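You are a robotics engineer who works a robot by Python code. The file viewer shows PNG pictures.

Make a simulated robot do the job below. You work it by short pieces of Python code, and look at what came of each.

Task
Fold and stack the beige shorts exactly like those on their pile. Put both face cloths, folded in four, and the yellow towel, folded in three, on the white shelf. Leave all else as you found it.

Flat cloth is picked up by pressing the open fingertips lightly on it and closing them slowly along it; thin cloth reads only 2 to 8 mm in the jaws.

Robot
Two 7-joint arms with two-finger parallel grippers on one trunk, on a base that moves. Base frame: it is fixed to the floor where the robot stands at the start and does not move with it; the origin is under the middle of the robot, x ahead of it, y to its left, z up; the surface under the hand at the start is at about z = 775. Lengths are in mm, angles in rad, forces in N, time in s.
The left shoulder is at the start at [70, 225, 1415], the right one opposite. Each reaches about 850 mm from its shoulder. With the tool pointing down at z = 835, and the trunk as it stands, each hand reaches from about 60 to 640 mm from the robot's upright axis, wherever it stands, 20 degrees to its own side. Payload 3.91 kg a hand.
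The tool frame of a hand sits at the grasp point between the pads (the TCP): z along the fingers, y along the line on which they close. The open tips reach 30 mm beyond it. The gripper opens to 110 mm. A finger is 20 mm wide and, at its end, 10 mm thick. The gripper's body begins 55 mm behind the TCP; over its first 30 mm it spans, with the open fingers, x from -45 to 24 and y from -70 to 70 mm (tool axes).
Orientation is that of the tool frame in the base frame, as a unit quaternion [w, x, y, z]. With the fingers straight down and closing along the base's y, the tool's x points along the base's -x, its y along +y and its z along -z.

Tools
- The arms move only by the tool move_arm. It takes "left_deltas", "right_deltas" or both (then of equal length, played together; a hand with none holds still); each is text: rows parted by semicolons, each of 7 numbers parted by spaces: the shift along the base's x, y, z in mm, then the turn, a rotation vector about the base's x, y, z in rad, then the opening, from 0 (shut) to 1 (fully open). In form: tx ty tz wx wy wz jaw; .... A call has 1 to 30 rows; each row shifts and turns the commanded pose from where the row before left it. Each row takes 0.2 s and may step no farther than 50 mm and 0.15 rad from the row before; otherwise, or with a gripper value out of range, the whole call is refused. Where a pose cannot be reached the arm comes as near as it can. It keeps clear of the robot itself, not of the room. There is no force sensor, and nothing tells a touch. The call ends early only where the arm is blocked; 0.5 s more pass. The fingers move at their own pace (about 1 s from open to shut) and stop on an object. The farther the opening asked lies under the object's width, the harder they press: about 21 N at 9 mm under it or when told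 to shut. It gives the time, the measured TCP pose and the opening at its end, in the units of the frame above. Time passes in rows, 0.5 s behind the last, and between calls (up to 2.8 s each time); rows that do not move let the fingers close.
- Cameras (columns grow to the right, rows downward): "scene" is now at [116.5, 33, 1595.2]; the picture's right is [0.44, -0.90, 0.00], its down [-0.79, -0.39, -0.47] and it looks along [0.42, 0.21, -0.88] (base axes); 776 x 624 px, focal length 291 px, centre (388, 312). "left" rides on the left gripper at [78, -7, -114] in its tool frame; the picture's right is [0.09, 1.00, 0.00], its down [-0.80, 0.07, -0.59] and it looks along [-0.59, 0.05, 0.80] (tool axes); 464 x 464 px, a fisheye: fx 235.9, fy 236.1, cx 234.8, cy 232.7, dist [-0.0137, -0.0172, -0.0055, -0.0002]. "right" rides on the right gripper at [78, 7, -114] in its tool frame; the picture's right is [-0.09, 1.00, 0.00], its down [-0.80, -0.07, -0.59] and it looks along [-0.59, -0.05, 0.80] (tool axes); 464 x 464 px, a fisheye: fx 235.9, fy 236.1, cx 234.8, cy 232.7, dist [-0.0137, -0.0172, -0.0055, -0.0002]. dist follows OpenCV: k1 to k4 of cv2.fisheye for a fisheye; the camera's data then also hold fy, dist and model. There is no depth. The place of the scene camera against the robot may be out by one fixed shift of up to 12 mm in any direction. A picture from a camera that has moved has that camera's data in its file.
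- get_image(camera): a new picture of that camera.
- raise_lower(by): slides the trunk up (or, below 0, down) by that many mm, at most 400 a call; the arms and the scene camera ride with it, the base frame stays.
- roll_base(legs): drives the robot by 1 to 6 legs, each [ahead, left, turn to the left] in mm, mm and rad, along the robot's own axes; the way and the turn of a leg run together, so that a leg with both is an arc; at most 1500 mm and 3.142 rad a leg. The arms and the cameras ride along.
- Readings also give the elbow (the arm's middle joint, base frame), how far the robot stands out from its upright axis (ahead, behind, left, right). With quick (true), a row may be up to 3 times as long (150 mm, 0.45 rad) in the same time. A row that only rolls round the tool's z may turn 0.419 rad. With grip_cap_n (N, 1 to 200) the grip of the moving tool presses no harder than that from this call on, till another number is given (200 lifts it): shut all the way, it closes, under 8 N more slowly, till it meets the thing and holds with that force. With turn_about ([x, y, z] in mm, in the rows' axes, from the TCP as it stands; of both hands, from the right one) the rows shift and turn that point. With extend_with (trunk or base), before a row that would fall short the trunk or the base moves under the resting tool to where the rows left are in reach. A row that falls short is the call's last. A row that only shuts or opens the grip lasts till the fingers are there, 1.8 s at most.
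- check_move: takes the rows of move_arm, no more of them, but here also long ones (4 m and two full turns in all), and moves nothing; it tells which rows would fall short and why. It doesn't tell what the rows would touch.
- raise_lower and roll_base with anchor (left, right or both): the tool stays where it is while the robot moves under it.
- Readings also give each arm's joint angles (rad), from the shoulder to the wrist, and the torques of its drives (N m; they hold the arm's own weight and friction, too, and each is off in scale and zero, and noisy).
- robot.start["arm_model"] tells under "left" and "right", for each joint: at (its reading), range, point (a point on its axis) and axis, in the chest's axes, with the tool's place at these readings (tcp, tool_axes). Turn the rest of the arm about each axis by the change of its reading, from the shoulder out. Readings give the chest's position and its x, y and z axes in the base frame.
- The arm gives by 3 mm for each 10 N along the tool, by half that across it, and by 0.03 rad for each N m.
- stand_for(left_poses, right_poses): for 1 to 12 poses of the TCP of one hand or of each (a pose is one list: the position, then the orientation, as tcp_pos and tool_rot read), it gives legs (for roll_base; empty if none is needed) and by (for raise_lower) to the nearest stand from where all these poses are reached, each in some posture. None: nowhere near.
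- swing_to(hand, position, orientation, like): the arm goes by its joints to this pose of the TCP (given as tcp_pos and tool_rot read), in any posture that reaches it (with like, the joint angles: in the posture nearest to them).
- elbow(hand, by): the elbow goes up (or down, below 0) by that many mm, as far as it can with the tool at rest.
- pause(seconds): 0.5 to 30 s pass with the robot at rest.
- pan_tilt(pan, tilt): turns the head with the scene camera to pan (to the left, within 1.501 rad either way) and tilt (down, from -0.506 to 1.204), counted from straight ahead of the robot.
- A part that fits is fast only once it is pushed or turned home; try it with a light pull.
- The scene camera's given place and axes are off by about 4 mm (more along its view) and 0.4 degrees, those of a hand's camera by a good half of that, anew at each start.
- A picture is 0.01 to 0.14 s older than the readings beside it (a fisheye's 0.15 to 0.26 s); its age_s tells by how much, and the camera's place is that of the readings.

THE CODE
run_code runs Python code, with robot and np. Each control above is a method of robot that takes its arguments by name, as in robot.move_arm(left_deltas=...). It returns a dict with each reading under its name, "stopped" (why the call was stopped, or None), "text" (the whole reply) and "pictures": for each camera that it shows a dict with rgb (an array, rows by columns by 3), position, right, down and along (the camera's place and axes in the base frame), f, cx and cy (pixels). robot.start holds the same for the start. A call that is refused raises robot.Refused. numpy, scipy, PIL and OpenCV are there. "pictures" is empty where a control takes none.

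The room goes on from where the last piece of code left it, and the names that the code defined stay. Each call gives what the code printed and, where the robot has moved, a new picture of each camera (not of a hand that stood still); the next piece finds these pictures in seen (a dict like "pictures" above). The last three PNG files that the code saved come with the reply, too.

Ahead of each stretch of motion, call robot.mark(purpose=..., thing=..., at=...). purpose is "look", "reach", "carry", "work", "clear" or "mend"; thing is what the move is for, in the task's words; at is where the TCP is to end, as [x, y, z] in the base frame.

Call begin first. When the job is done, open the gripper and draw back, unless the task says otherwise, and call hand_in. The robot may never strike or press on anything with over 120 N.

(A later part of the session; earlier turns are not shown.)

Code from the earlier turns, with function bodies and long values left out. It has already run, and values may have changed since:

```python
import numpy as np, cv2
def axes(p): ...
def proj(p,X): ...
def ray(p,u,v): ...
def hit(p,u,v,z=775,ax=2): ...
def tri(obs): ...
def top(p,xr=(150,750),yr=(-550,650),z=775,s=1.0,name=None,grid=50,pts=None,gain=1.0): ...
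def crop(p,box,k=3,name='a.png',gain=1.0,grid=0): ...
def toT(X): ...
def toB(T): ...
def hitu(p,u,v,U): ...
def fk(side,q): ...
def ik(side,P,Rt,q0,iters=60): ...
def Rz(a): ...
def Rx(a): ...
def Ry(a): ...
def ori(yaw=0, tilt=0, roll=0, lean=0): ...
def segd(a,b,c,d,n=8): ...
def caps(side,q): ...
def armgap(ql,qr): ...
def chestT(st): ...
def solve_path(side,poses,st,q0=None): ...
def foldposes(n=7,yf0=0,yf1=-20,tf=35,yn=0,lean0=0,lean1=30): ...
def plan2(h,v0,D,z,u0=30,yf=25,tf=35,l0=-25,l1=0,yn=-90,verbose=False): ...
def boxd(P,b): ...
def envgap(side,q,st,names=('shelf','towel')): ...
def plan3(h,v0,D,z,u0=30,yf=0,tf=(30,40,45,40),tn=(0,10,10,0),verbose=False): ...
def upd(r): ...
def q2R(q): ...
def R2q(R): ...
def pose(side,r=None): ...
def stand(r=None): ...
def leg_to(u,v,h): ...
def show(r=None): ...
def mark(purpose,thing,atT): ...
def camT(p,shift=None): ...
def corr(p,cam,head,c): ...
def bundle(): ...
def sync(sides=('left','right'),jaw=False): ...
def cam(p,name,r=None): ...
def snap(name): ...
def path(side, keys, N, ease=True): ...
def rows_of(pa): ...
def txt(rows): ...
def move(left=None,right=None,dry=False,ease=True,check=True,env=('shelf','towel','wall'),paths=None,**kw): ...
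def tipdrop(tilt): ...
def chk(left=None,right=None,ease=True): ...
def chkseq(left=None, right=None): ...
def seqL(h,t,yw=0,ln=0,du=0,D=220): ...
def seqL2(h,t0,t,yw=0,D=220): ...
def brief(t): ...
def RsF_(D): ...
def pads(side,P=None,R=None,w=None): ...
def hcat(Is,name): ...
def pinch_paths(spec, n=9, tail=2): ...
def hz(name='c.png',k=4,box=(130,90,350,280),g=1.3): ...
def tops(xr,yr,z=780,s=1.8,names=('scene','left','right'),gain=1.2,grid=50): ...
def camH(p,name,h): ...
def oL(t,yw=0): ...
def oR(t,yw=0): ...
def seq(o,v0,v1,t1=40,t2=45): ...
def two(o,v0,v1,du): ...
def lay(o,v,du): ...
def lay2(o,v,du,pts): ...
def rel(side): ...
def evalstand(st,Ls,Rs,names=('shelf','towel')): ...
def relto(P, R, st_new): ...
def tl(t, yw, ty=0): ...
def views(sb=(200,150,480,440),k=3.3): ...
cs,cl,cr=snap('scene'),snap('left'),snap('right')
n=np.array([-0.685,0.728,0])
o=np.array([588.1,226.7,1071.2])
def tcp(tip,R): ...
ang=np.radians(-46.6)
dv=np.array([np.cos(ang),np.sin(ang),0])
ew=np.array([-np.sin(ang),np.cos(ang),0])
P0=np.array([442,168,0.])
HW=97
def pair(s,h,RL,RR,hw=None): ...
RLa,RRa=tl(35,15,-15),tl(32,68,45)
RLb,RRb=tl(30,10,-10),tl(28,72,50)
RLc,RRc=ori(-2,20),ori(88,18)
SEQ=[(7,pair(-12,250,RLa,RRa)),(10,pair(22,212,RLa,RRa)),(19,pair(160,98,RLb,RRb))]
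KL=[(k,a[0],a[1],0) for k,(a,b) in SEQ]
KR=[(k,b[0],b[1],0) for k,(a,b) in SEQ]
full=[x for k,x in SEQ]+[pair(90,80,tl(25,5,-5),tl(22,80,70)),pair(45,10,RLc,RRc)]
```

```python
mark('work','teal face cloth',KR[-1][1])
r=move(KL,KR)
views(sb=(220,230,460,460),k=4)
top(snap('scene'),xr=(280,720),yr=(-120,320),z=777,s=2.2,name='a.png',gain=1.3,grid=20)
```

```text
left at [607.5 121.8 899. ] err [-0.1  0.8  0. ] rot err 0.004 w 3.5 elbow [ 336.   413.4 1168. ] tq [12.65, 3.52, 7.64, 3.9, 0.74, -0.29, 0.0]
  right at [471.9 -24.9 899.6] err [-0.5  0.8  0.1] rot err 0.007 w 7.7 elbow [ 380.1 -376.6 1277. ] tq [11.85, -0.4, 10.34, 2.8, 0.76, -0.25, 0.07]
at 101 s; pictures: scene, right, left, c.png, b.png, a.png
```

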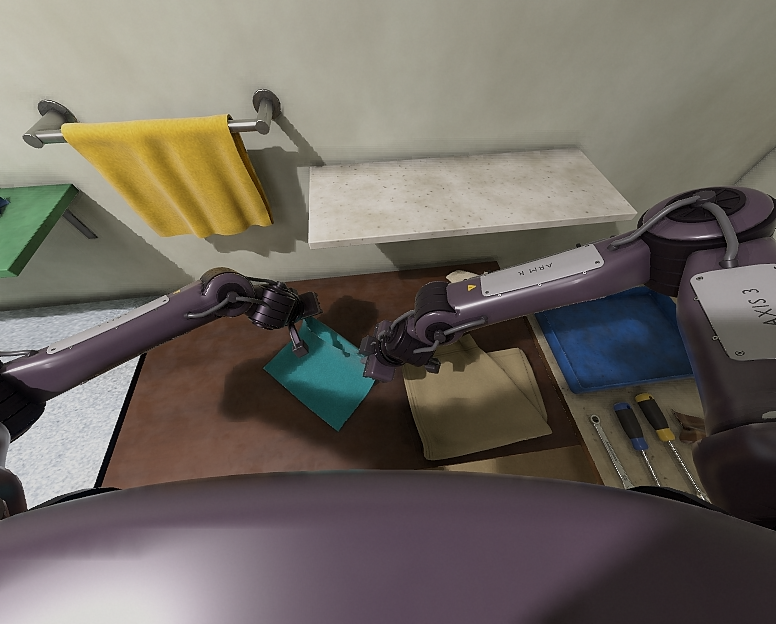

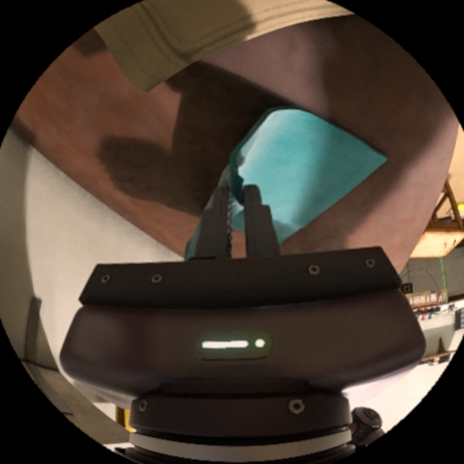

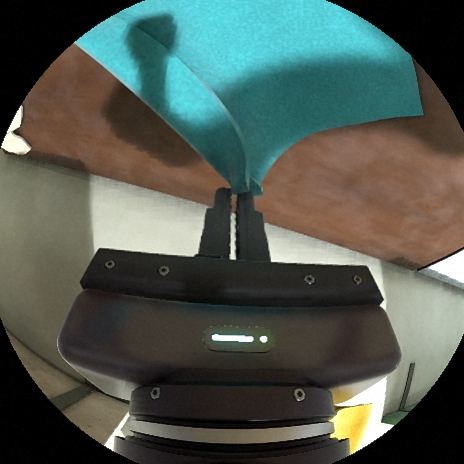

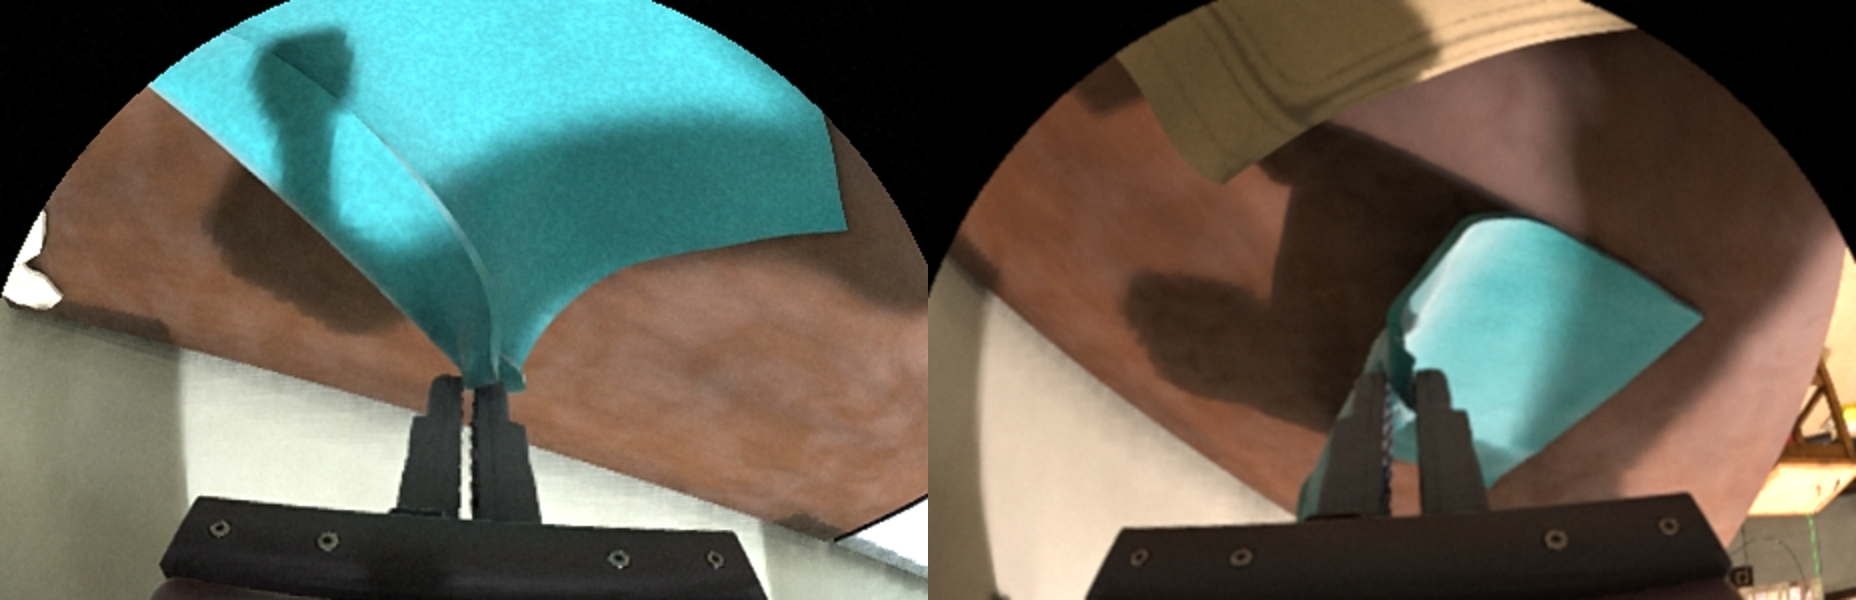

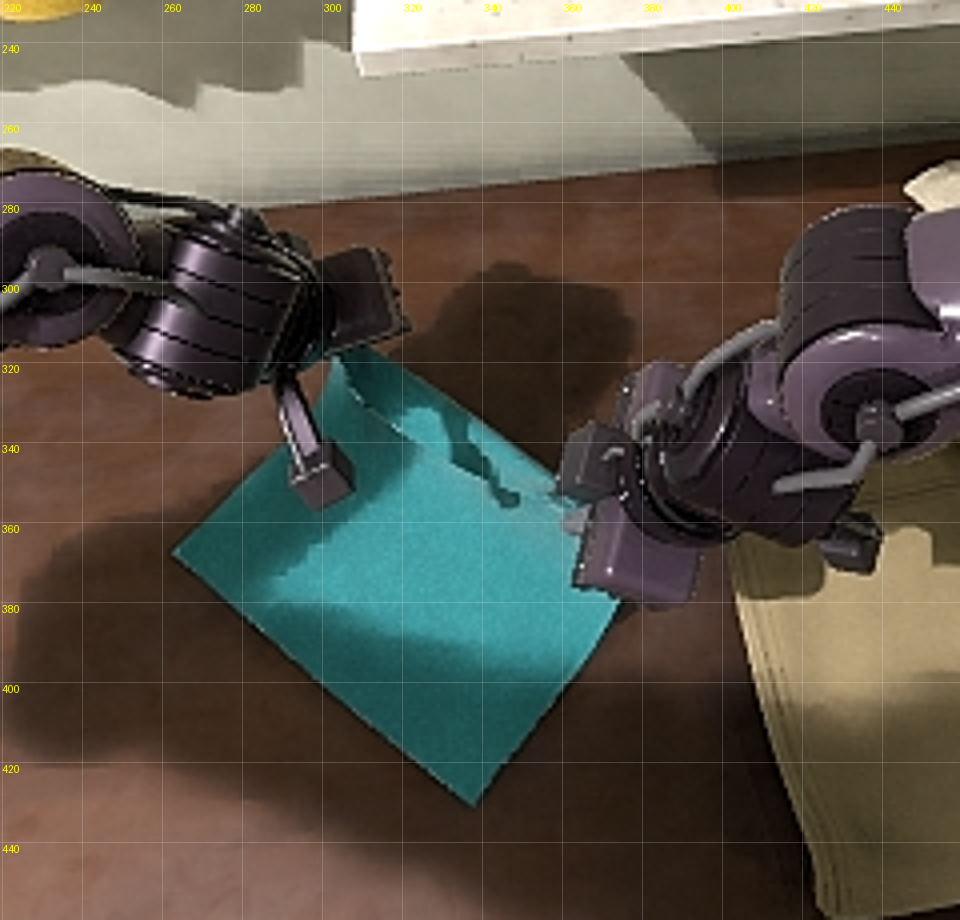

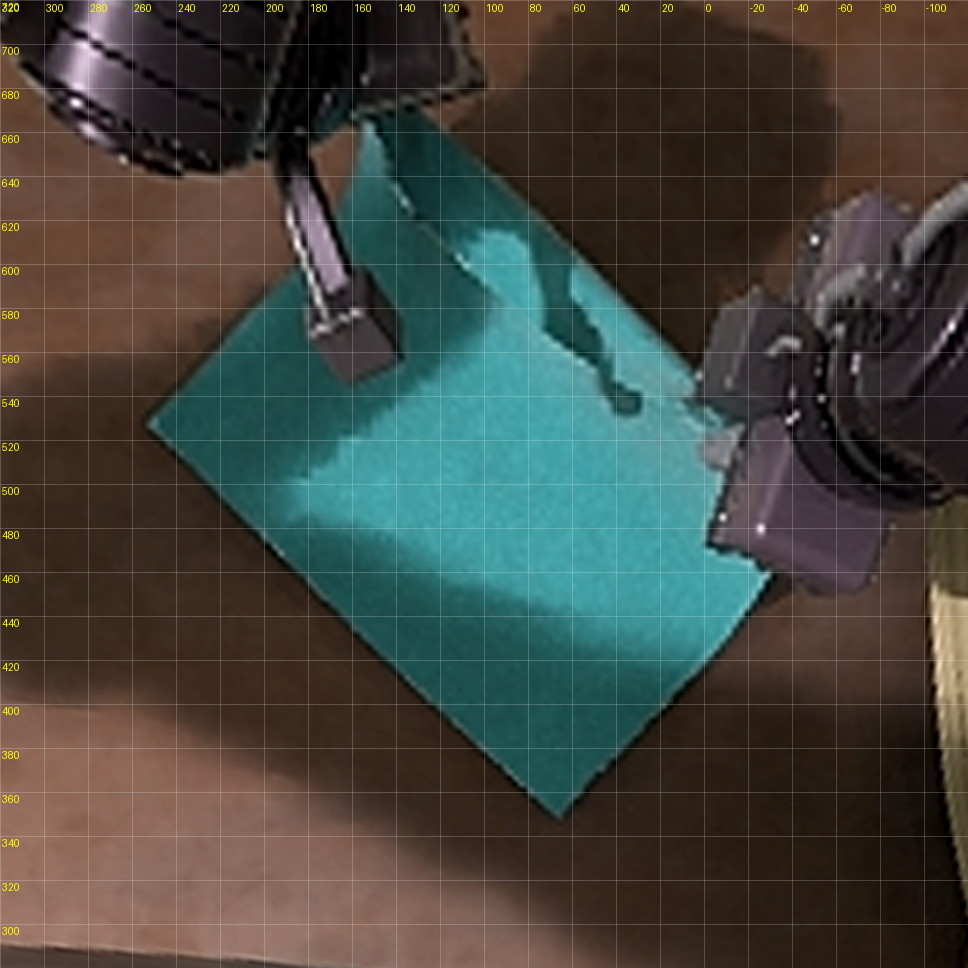

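```python
P0=np.array([437.5,159.5,0.]); dv=np.array([0.722,-0.691,0]); ew=np.array([0.691,0.722,0]); HW=96
RLd,RRd=ori(-1,20),ori(89,20)
SEQ=[(6,pair(100,98,tl(27,6,-6),tl(25,78,65))),(13,pair(24,50,RLd,RRd))]
KL=[(k,a[0],a[1],0) for k,(a,b) in SEQ]; KR=[(k,b[0],b[1],0) for k,(a,b) in SEQ]
mark('work','teal face cloth',KR[-1][1])
r=move(KL,KR)
views(sb=(220,280,420,460),k=5)
```

```text
left at [510.3 212.8 854. ] err [-0.6  0.4  0.8] rot err 0.002 w 3.1 elbow [ 282.8  463.7 1203. ] tq [8.89, 6.56, 6.56, 3.92, 0.43, -0.17, -0.07]
  right at [387.8  63.2 853.3] err [-0.5 -0.1  0.1] rot err 0.003 w 7.3 elbow [ 404.4 -280.1 1241. ] tq [10.99, -0.74, 10.33, 3.23, 0.71, -0.03, 0.04]
at 104 s; pictures: scene, right, left, c.png, b.png
```

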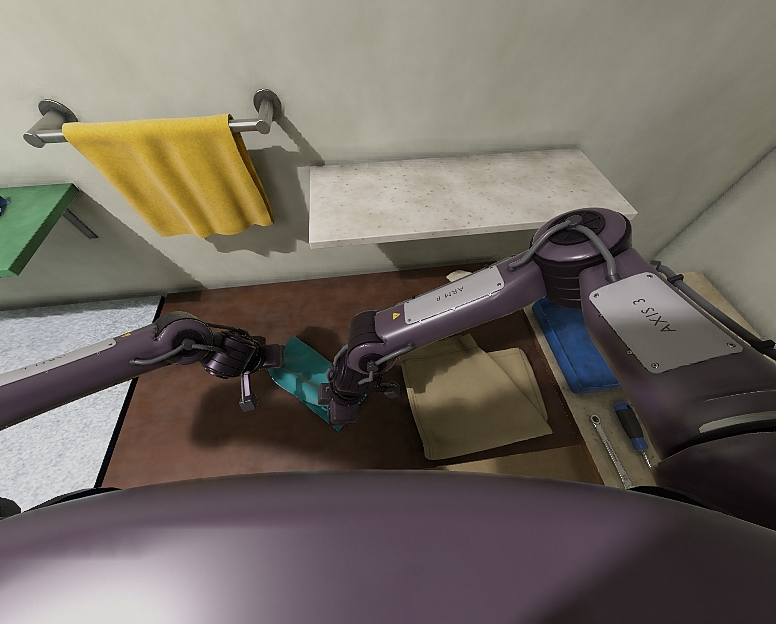

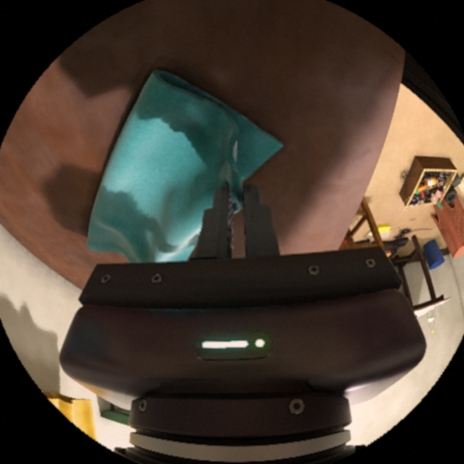

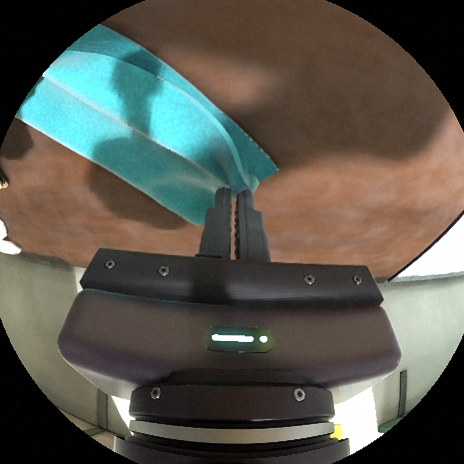

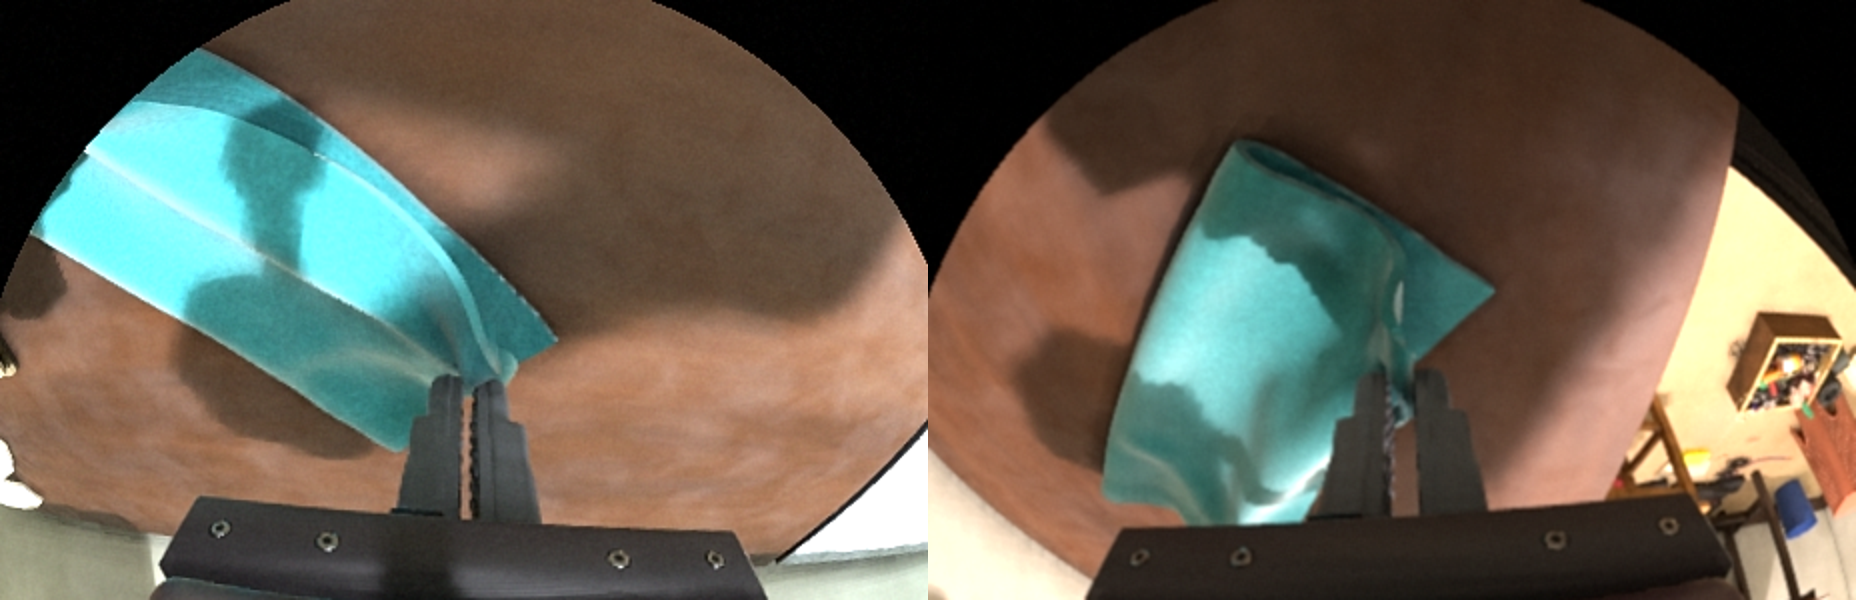

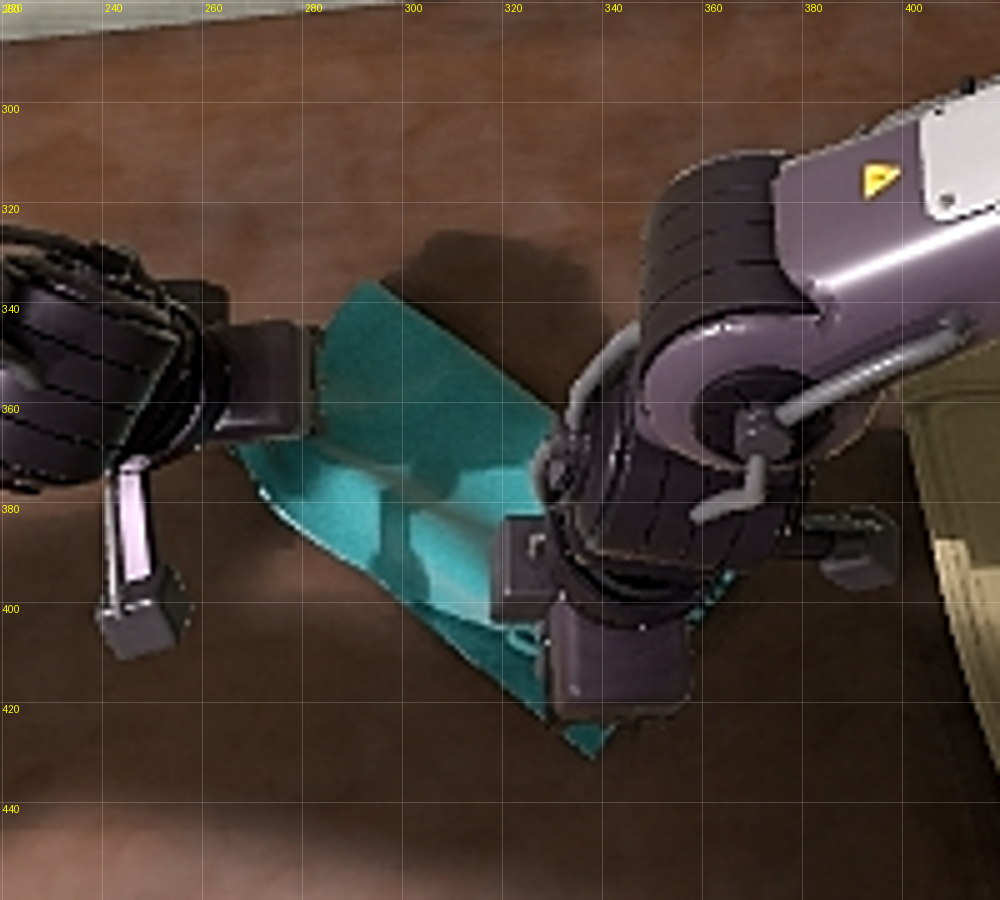

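```python
cs,cl,cr=snap('scene'),snap('left'),snap('right')
def sw(X): return np.round([(X-P0)@dv,(X-P0)@ew,X[2]],1)
print('fold far',sw(tri([(cs,293.5,335.7),(cl,201,226)])[0]),'fold near',sw(hit(cr,155,69.5,784)),'free corners',sw(hit(cr,283.3,144.7,777)),sw(hit(cl,278,170,777)))
for u,v in [(160,77),(100,53),(210,115)]:
    print('rim',[sw(hit(cl,u,v,z)) for z in (790,800,810)])
for u,v in [(296,397),(275,383)]: print('rim scene',[sw(hit(cs,u,v,z)) for z in (790,800,810)])
for u,v in [(130,125),(60,85)]: print('crest',[sw(hit(cl,u,v,z)) for z in (800,815,825)])
```

```text
fold far [110.2 132.6 785.4] fold near [ 112.8 -130.2  784. ] free corners [  -1.4 -130.1  777. ] [  2.8 130.4 777. ]
rim [array([  2.7,   4.9, 790. ]), array([ -2.,   5., 800.]), array([ -6.6,   5.1, 810. ])]
rim [array([ 12. , -42.8, 790. ]), array([  6.6, -39.4, 800. ]), array([  1.3, -36. , 810. ])]
rim [array([  2. ,  48.8, 790. ]), array([ -2.6,  45.9, 800. ]), array([ -7.3,  43. , 810. ])]
rim scene [array([ -3.2,  -0.2, 790. ]), array([ -3.7,  -4.5, 800. ]), array([ -4.3,  -8.8, 810. ])]
rim scene [array([ -9.5,  66.4, 790. ]), array([-10. ,  61.2, 800. ]), array([-10.5,  55.9, 810. ])]
crest [array([ 40.7,   9.9, 800. ]), array([ 28.9,   9.5, 815. ]), array([ 21.1,   9.3, 825. ])]
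crest [array([ 43.9, -57.4, 800. ]), array([ 31.8, -50.3, 815. ]), array([ 23.7, -45.6, 825. ])]
at 104 s; pictures: none, as the robot has not moved
```

```python
SEQ=[(6,pair(88,68,RLd,RRd)),(10,pair(62,36,RLd,RRd)),(15,pair(33,9,RLd,RRd))]
KL=[(k,a[0],a[1],0) for k,(a,b) in SEQ]; KR=[(k,b[0],b[1],0) for k,(a,b) in SEQ]
mark('mend','teal face cloth',KR[-1][1])
r=move(KL,KR)
views(sb=(220,280,420,460),k=5)
```

```text
left at [517.  205.5 814.6] err [-0.4 -0.7  2.4] rot err 0.006 w 3.1 elbow [ 290.1  451.5 1183. ] tq [8.09, 6.78, 4.92, 2.37, -0.11, -0.08, 0.0]
  right at [394.7  56.5 813.3] err [-0.1 -0.6  1.1] rot err 0.005 w 7.3 elbow [ 398.9 -276.1 1219. ] tq [10.14, -1.94, 8.83, 2.99, 0.37, 0.27, 0.11]
at 108 s; pictures: scene, right, left, c.png, b.png
```

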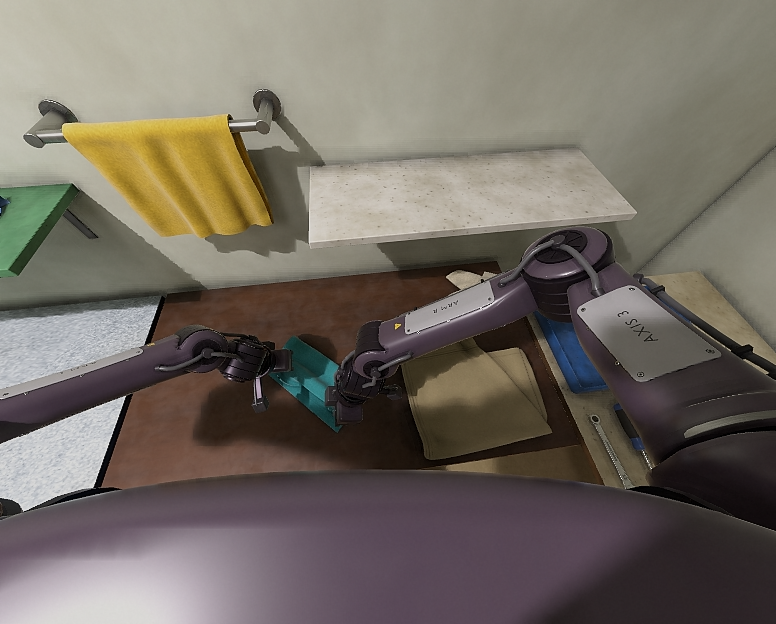

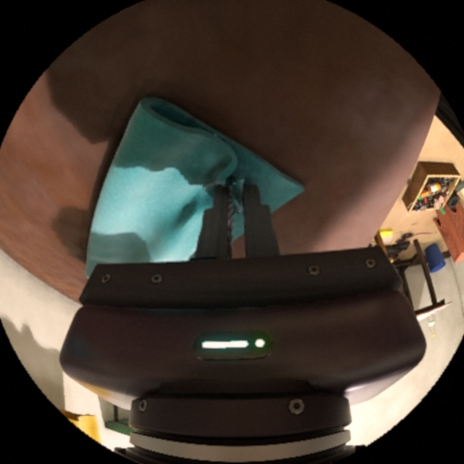

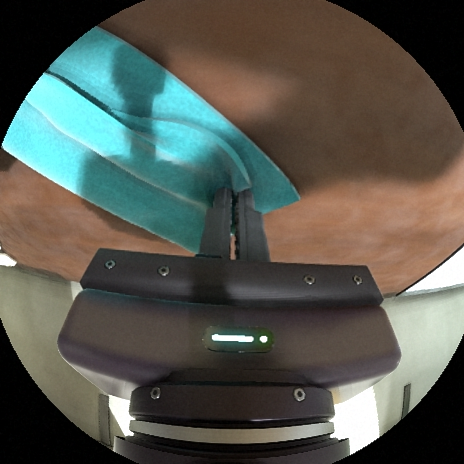

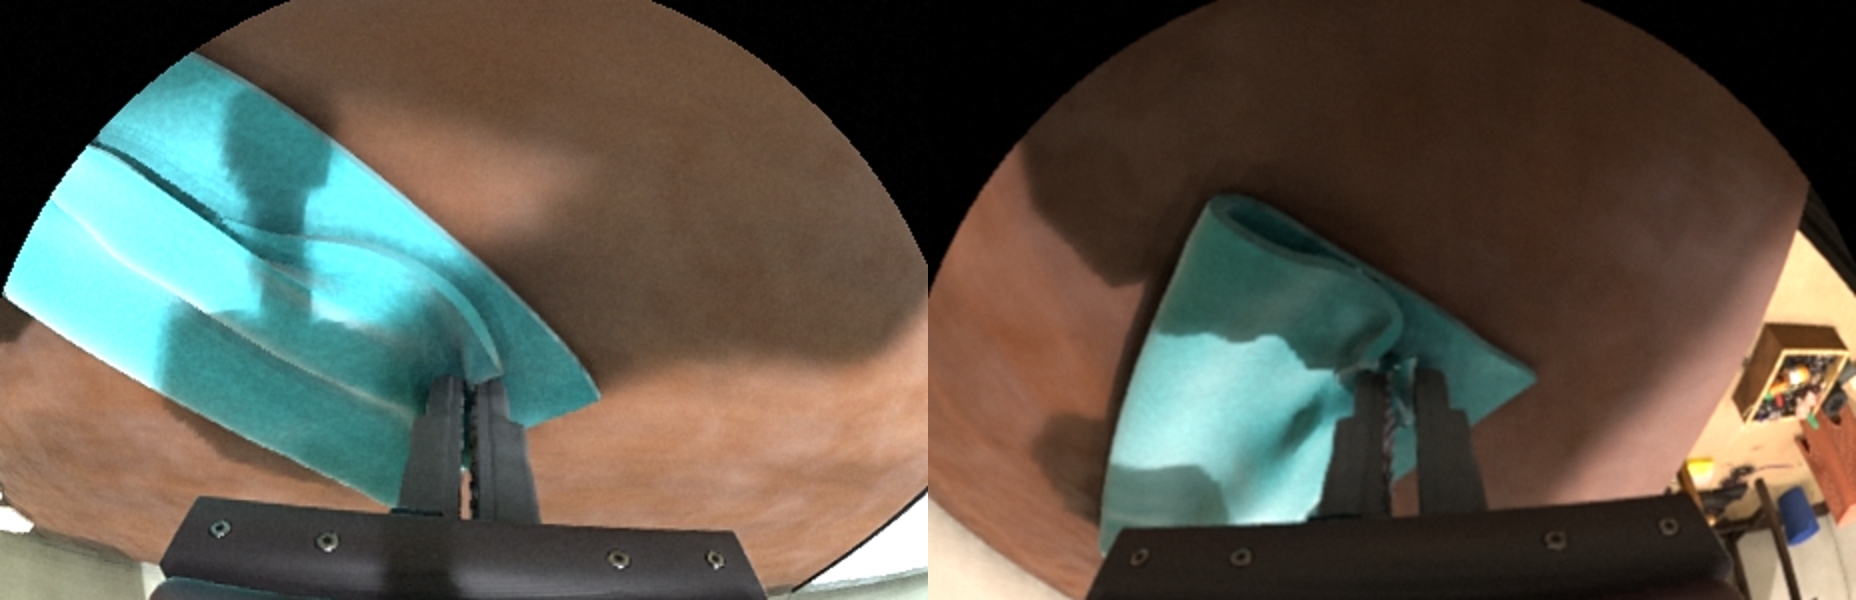

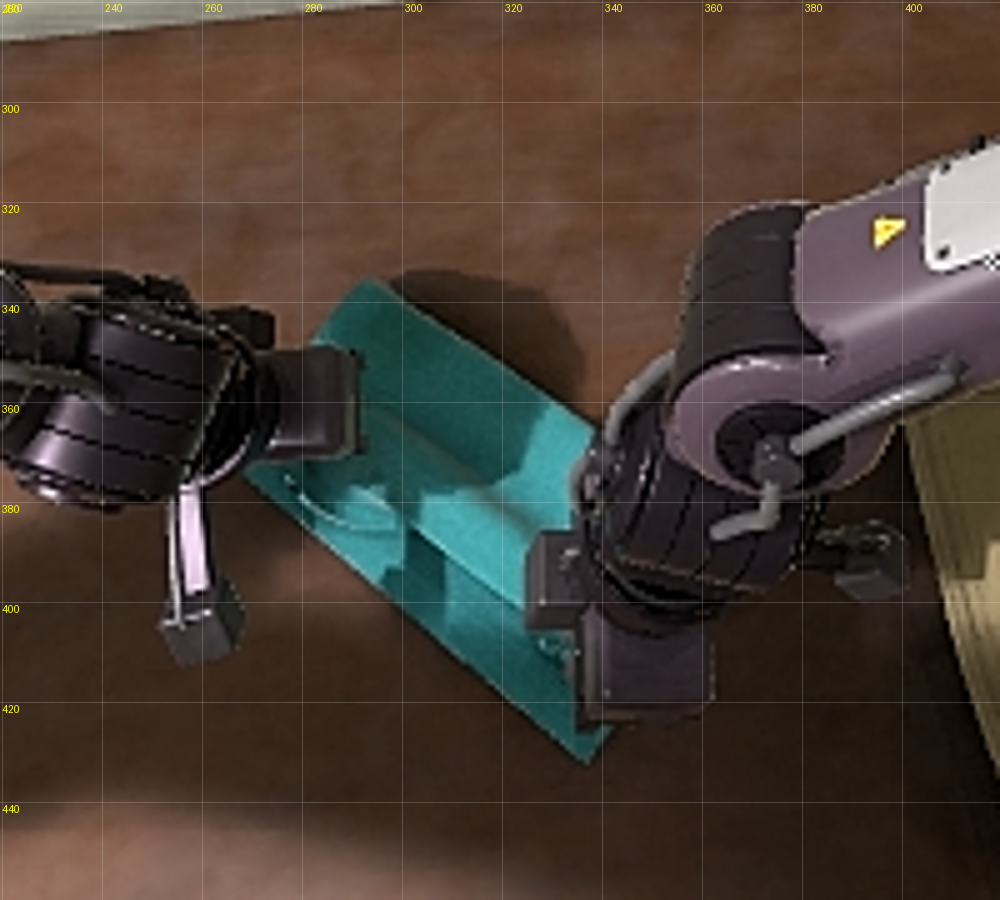

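```python
SEQ=[(4,pair(55,50,RLd,RRd)),(11,pair(142,102,RLd,RRd))]
KL=[(k,a[0],a[1],0) for k,(a,b) in SEQ]; KR=[(k,b[0],b[1],0) for k,(a,b) in SEQ]
mark('mend','teal face cloth',KR[-1][1])
r=move(KL,KR)
views(sb=(220,280,420,460),k=5)
cs,cl,cr=snap('scene'),snap('left'),snap('right')
top(cs,xr=(280,720),yr=(-120,320),z=777,s=2.2,name='a.png',gain=1.3,grid=20)
```

```text
left at [595.7 131.1 905.6] err [-0.4  0.2  0.4] rot err 0.002 w 3.1 elbow [ 361.1  391.5 1170. ] tq [13.55, 2.98, 7.72, 3.69, 0.51, -0.19, -0.1]
  right at [473.2 -18.1 905.5] err [-0.3  0.1  0.3] rot err 0.004 w 7.0 elbow [ 394.5 -347.4 1299. ] tq [13.46, 0.6, 10.56, 1.18, 0.58, 0.26, 0.06]
at 111 s; pictures: scene, right, left, c.png, b.png, a.png
```

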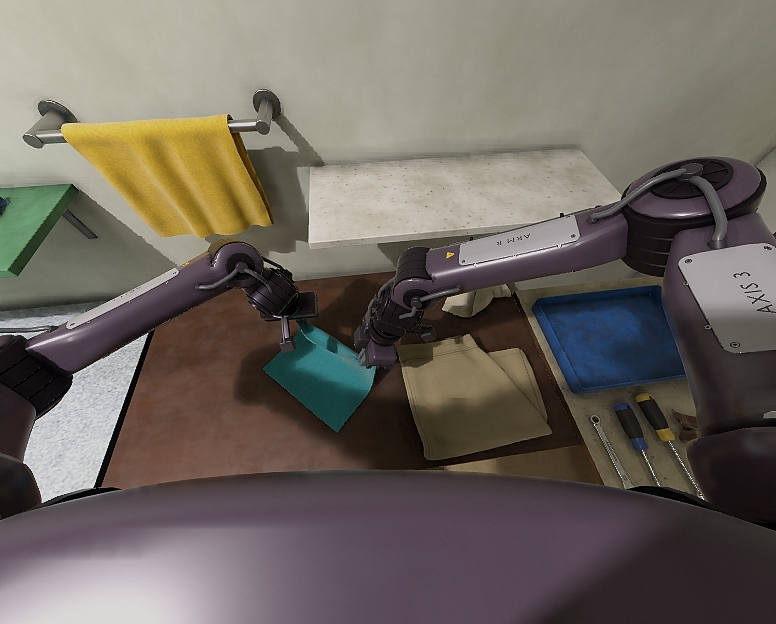

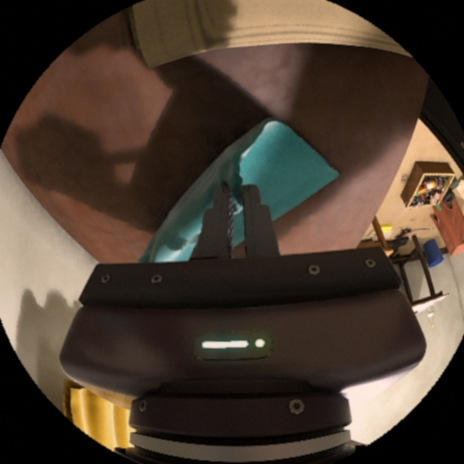

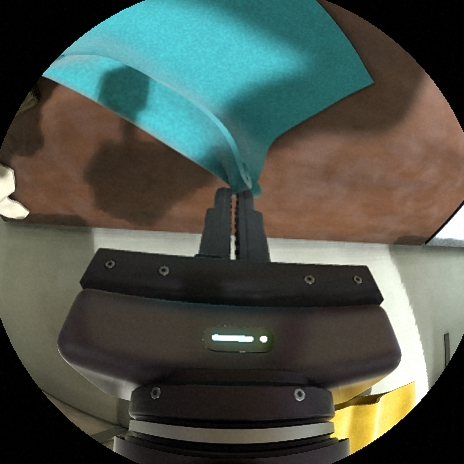

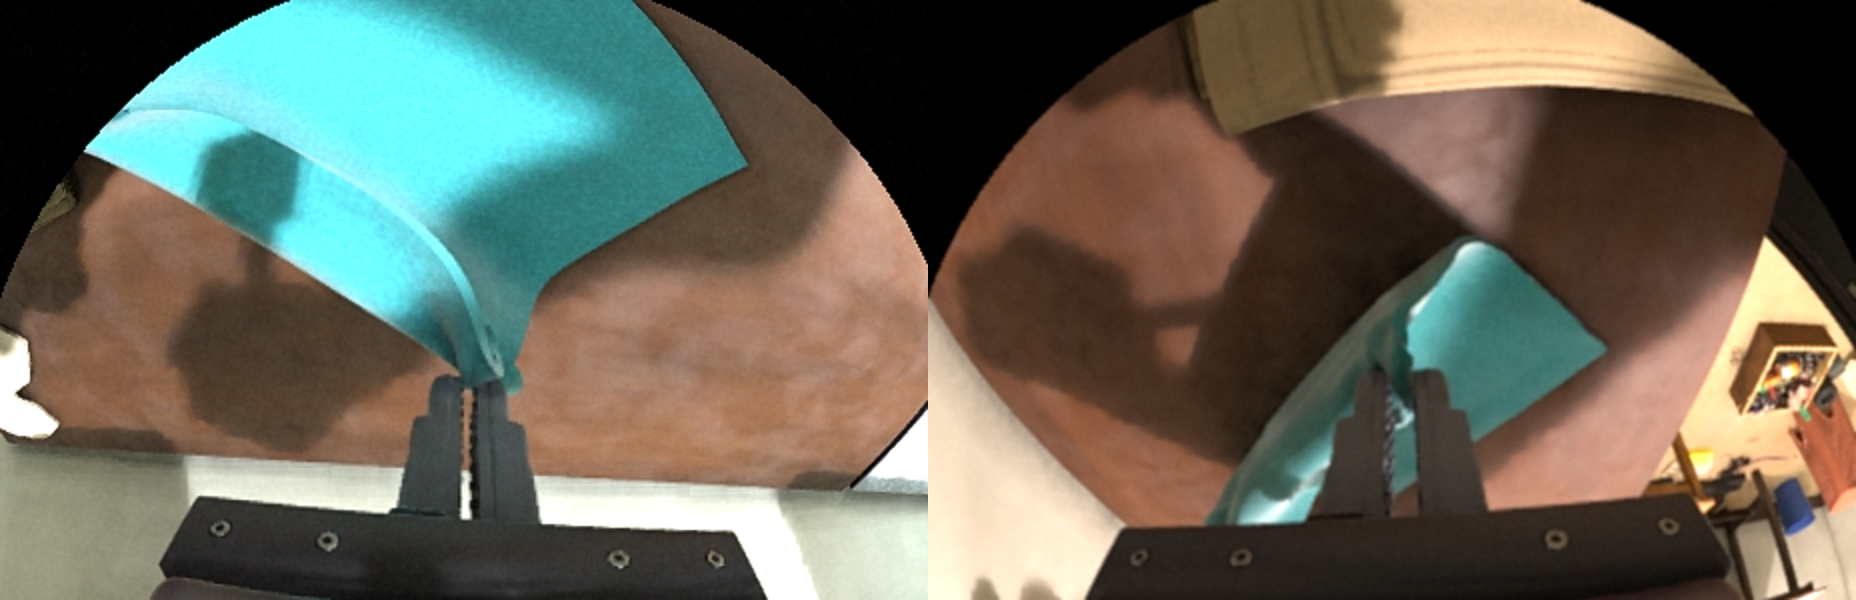

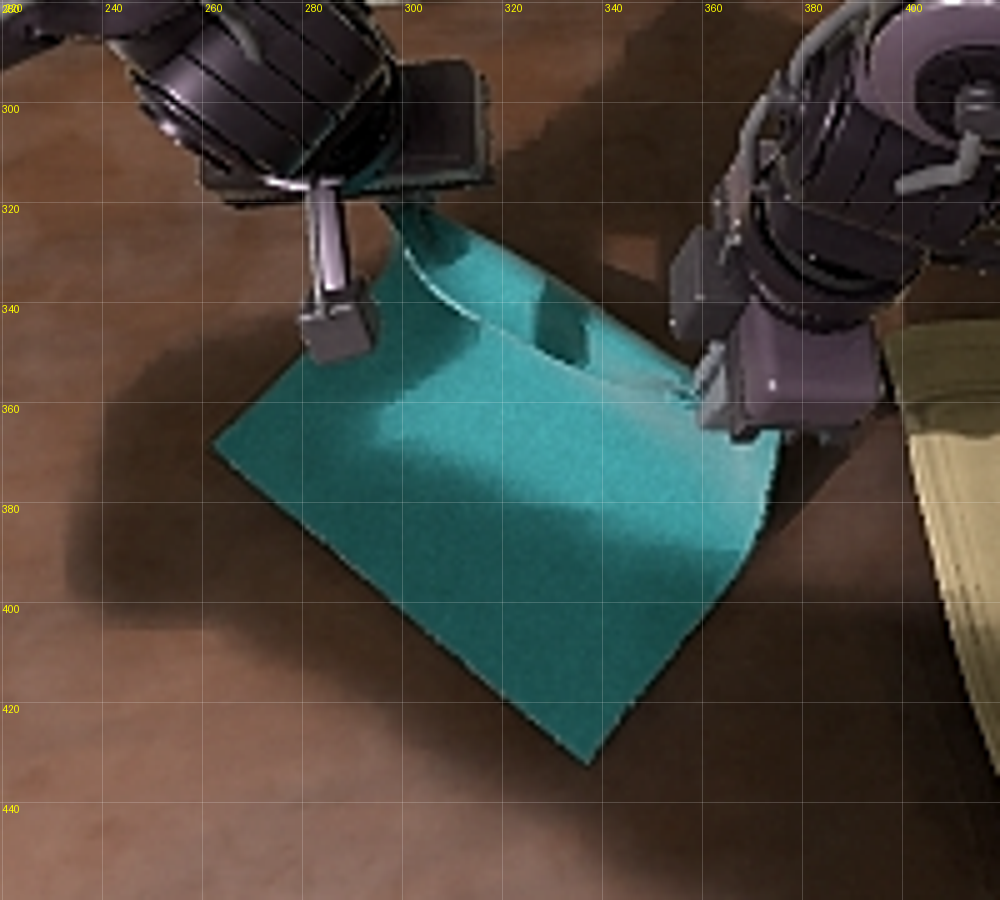

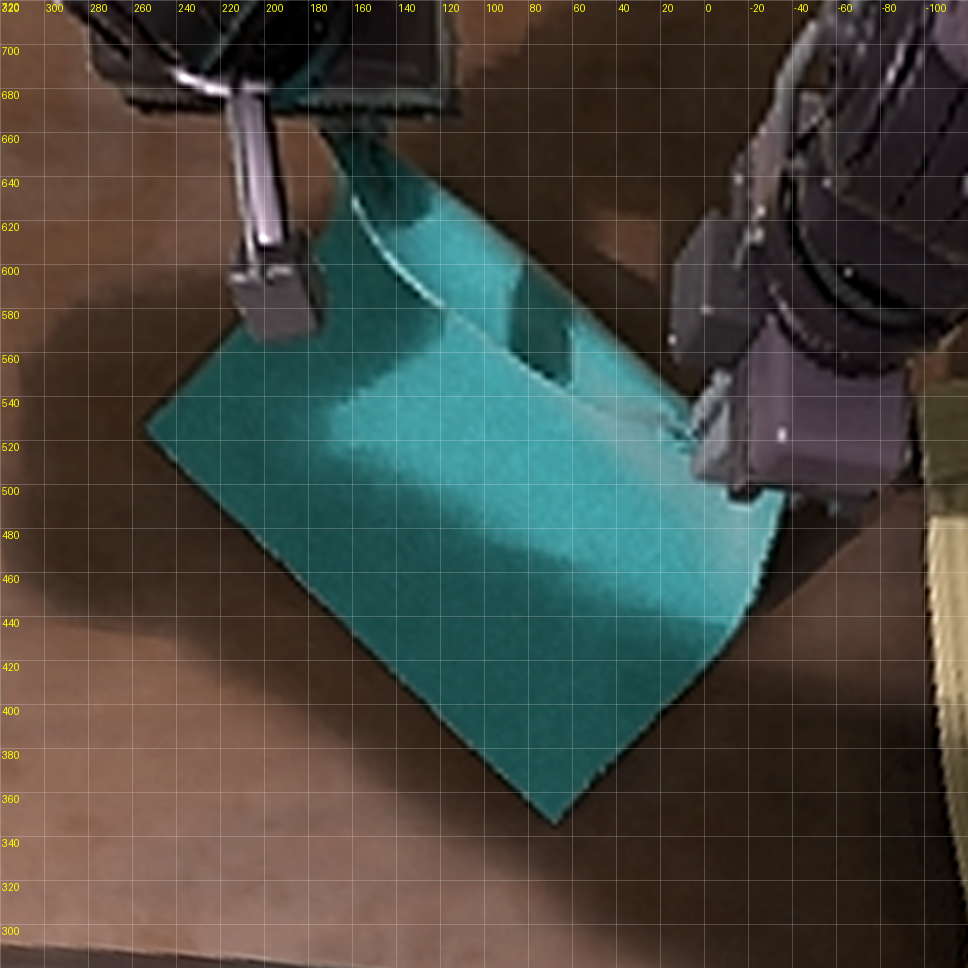

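```python
P0=P0-3*dv
SEQ=[(4,pair(108,88,RLd,RRd)),(8,pair(68,58,RLd,RRd)),(13,pair(39,39,RLd,RRd))]
KL=[(k,a[0],a[1],0) for k,(a,b) in SEQ]; KR=[(k,b[0],b[1],0) for k,(a,b) in SEQ]
mark('work','teal face cloth',KR[-1][1])
r=move(KL,KR)
views(sb=(220,280,420,460),k=5)
cs,cl,cr=snap('scene'),snap('left'),snap('right')
def topsw(p,sr=(-50,170),wr=(-170,170),z=780,s=4,name=None,gain=1.3):
    q=dict(p); M=np.array([dv,ew,[0,0,1]]); q['position']=M@(p['position']-P0)
    for k in('right','down','along'): q[k]=M@p[k]
    return top(q,xr=sr,yr=wr,z=z,s=s,name=name,grid=20,gain=gain)
topsw(cs,z=785,name='a.png')
```

```text
left at [518.6 204.5 841.9] err [-0.9  0.4 -0.3] rot err 0.002 w 3.1 elbow [ 289.7  455.6 1191. ] tq [9.24, 6.56, 6.67, 4.07, 0.58, -0.1, -0.04]
  right at [396.6  55.1 841.6] err [-0.4  0.  -0.6] rot err 0.004 w 7.0 elbow [ 403.  -282.9 1238. ] tq [11.54, -1.17, 10.13, 2.67, 0.7, 0.0, 0.08]
at 114 s; pictures: scene, right, left, c.png, b.png, a.png
```

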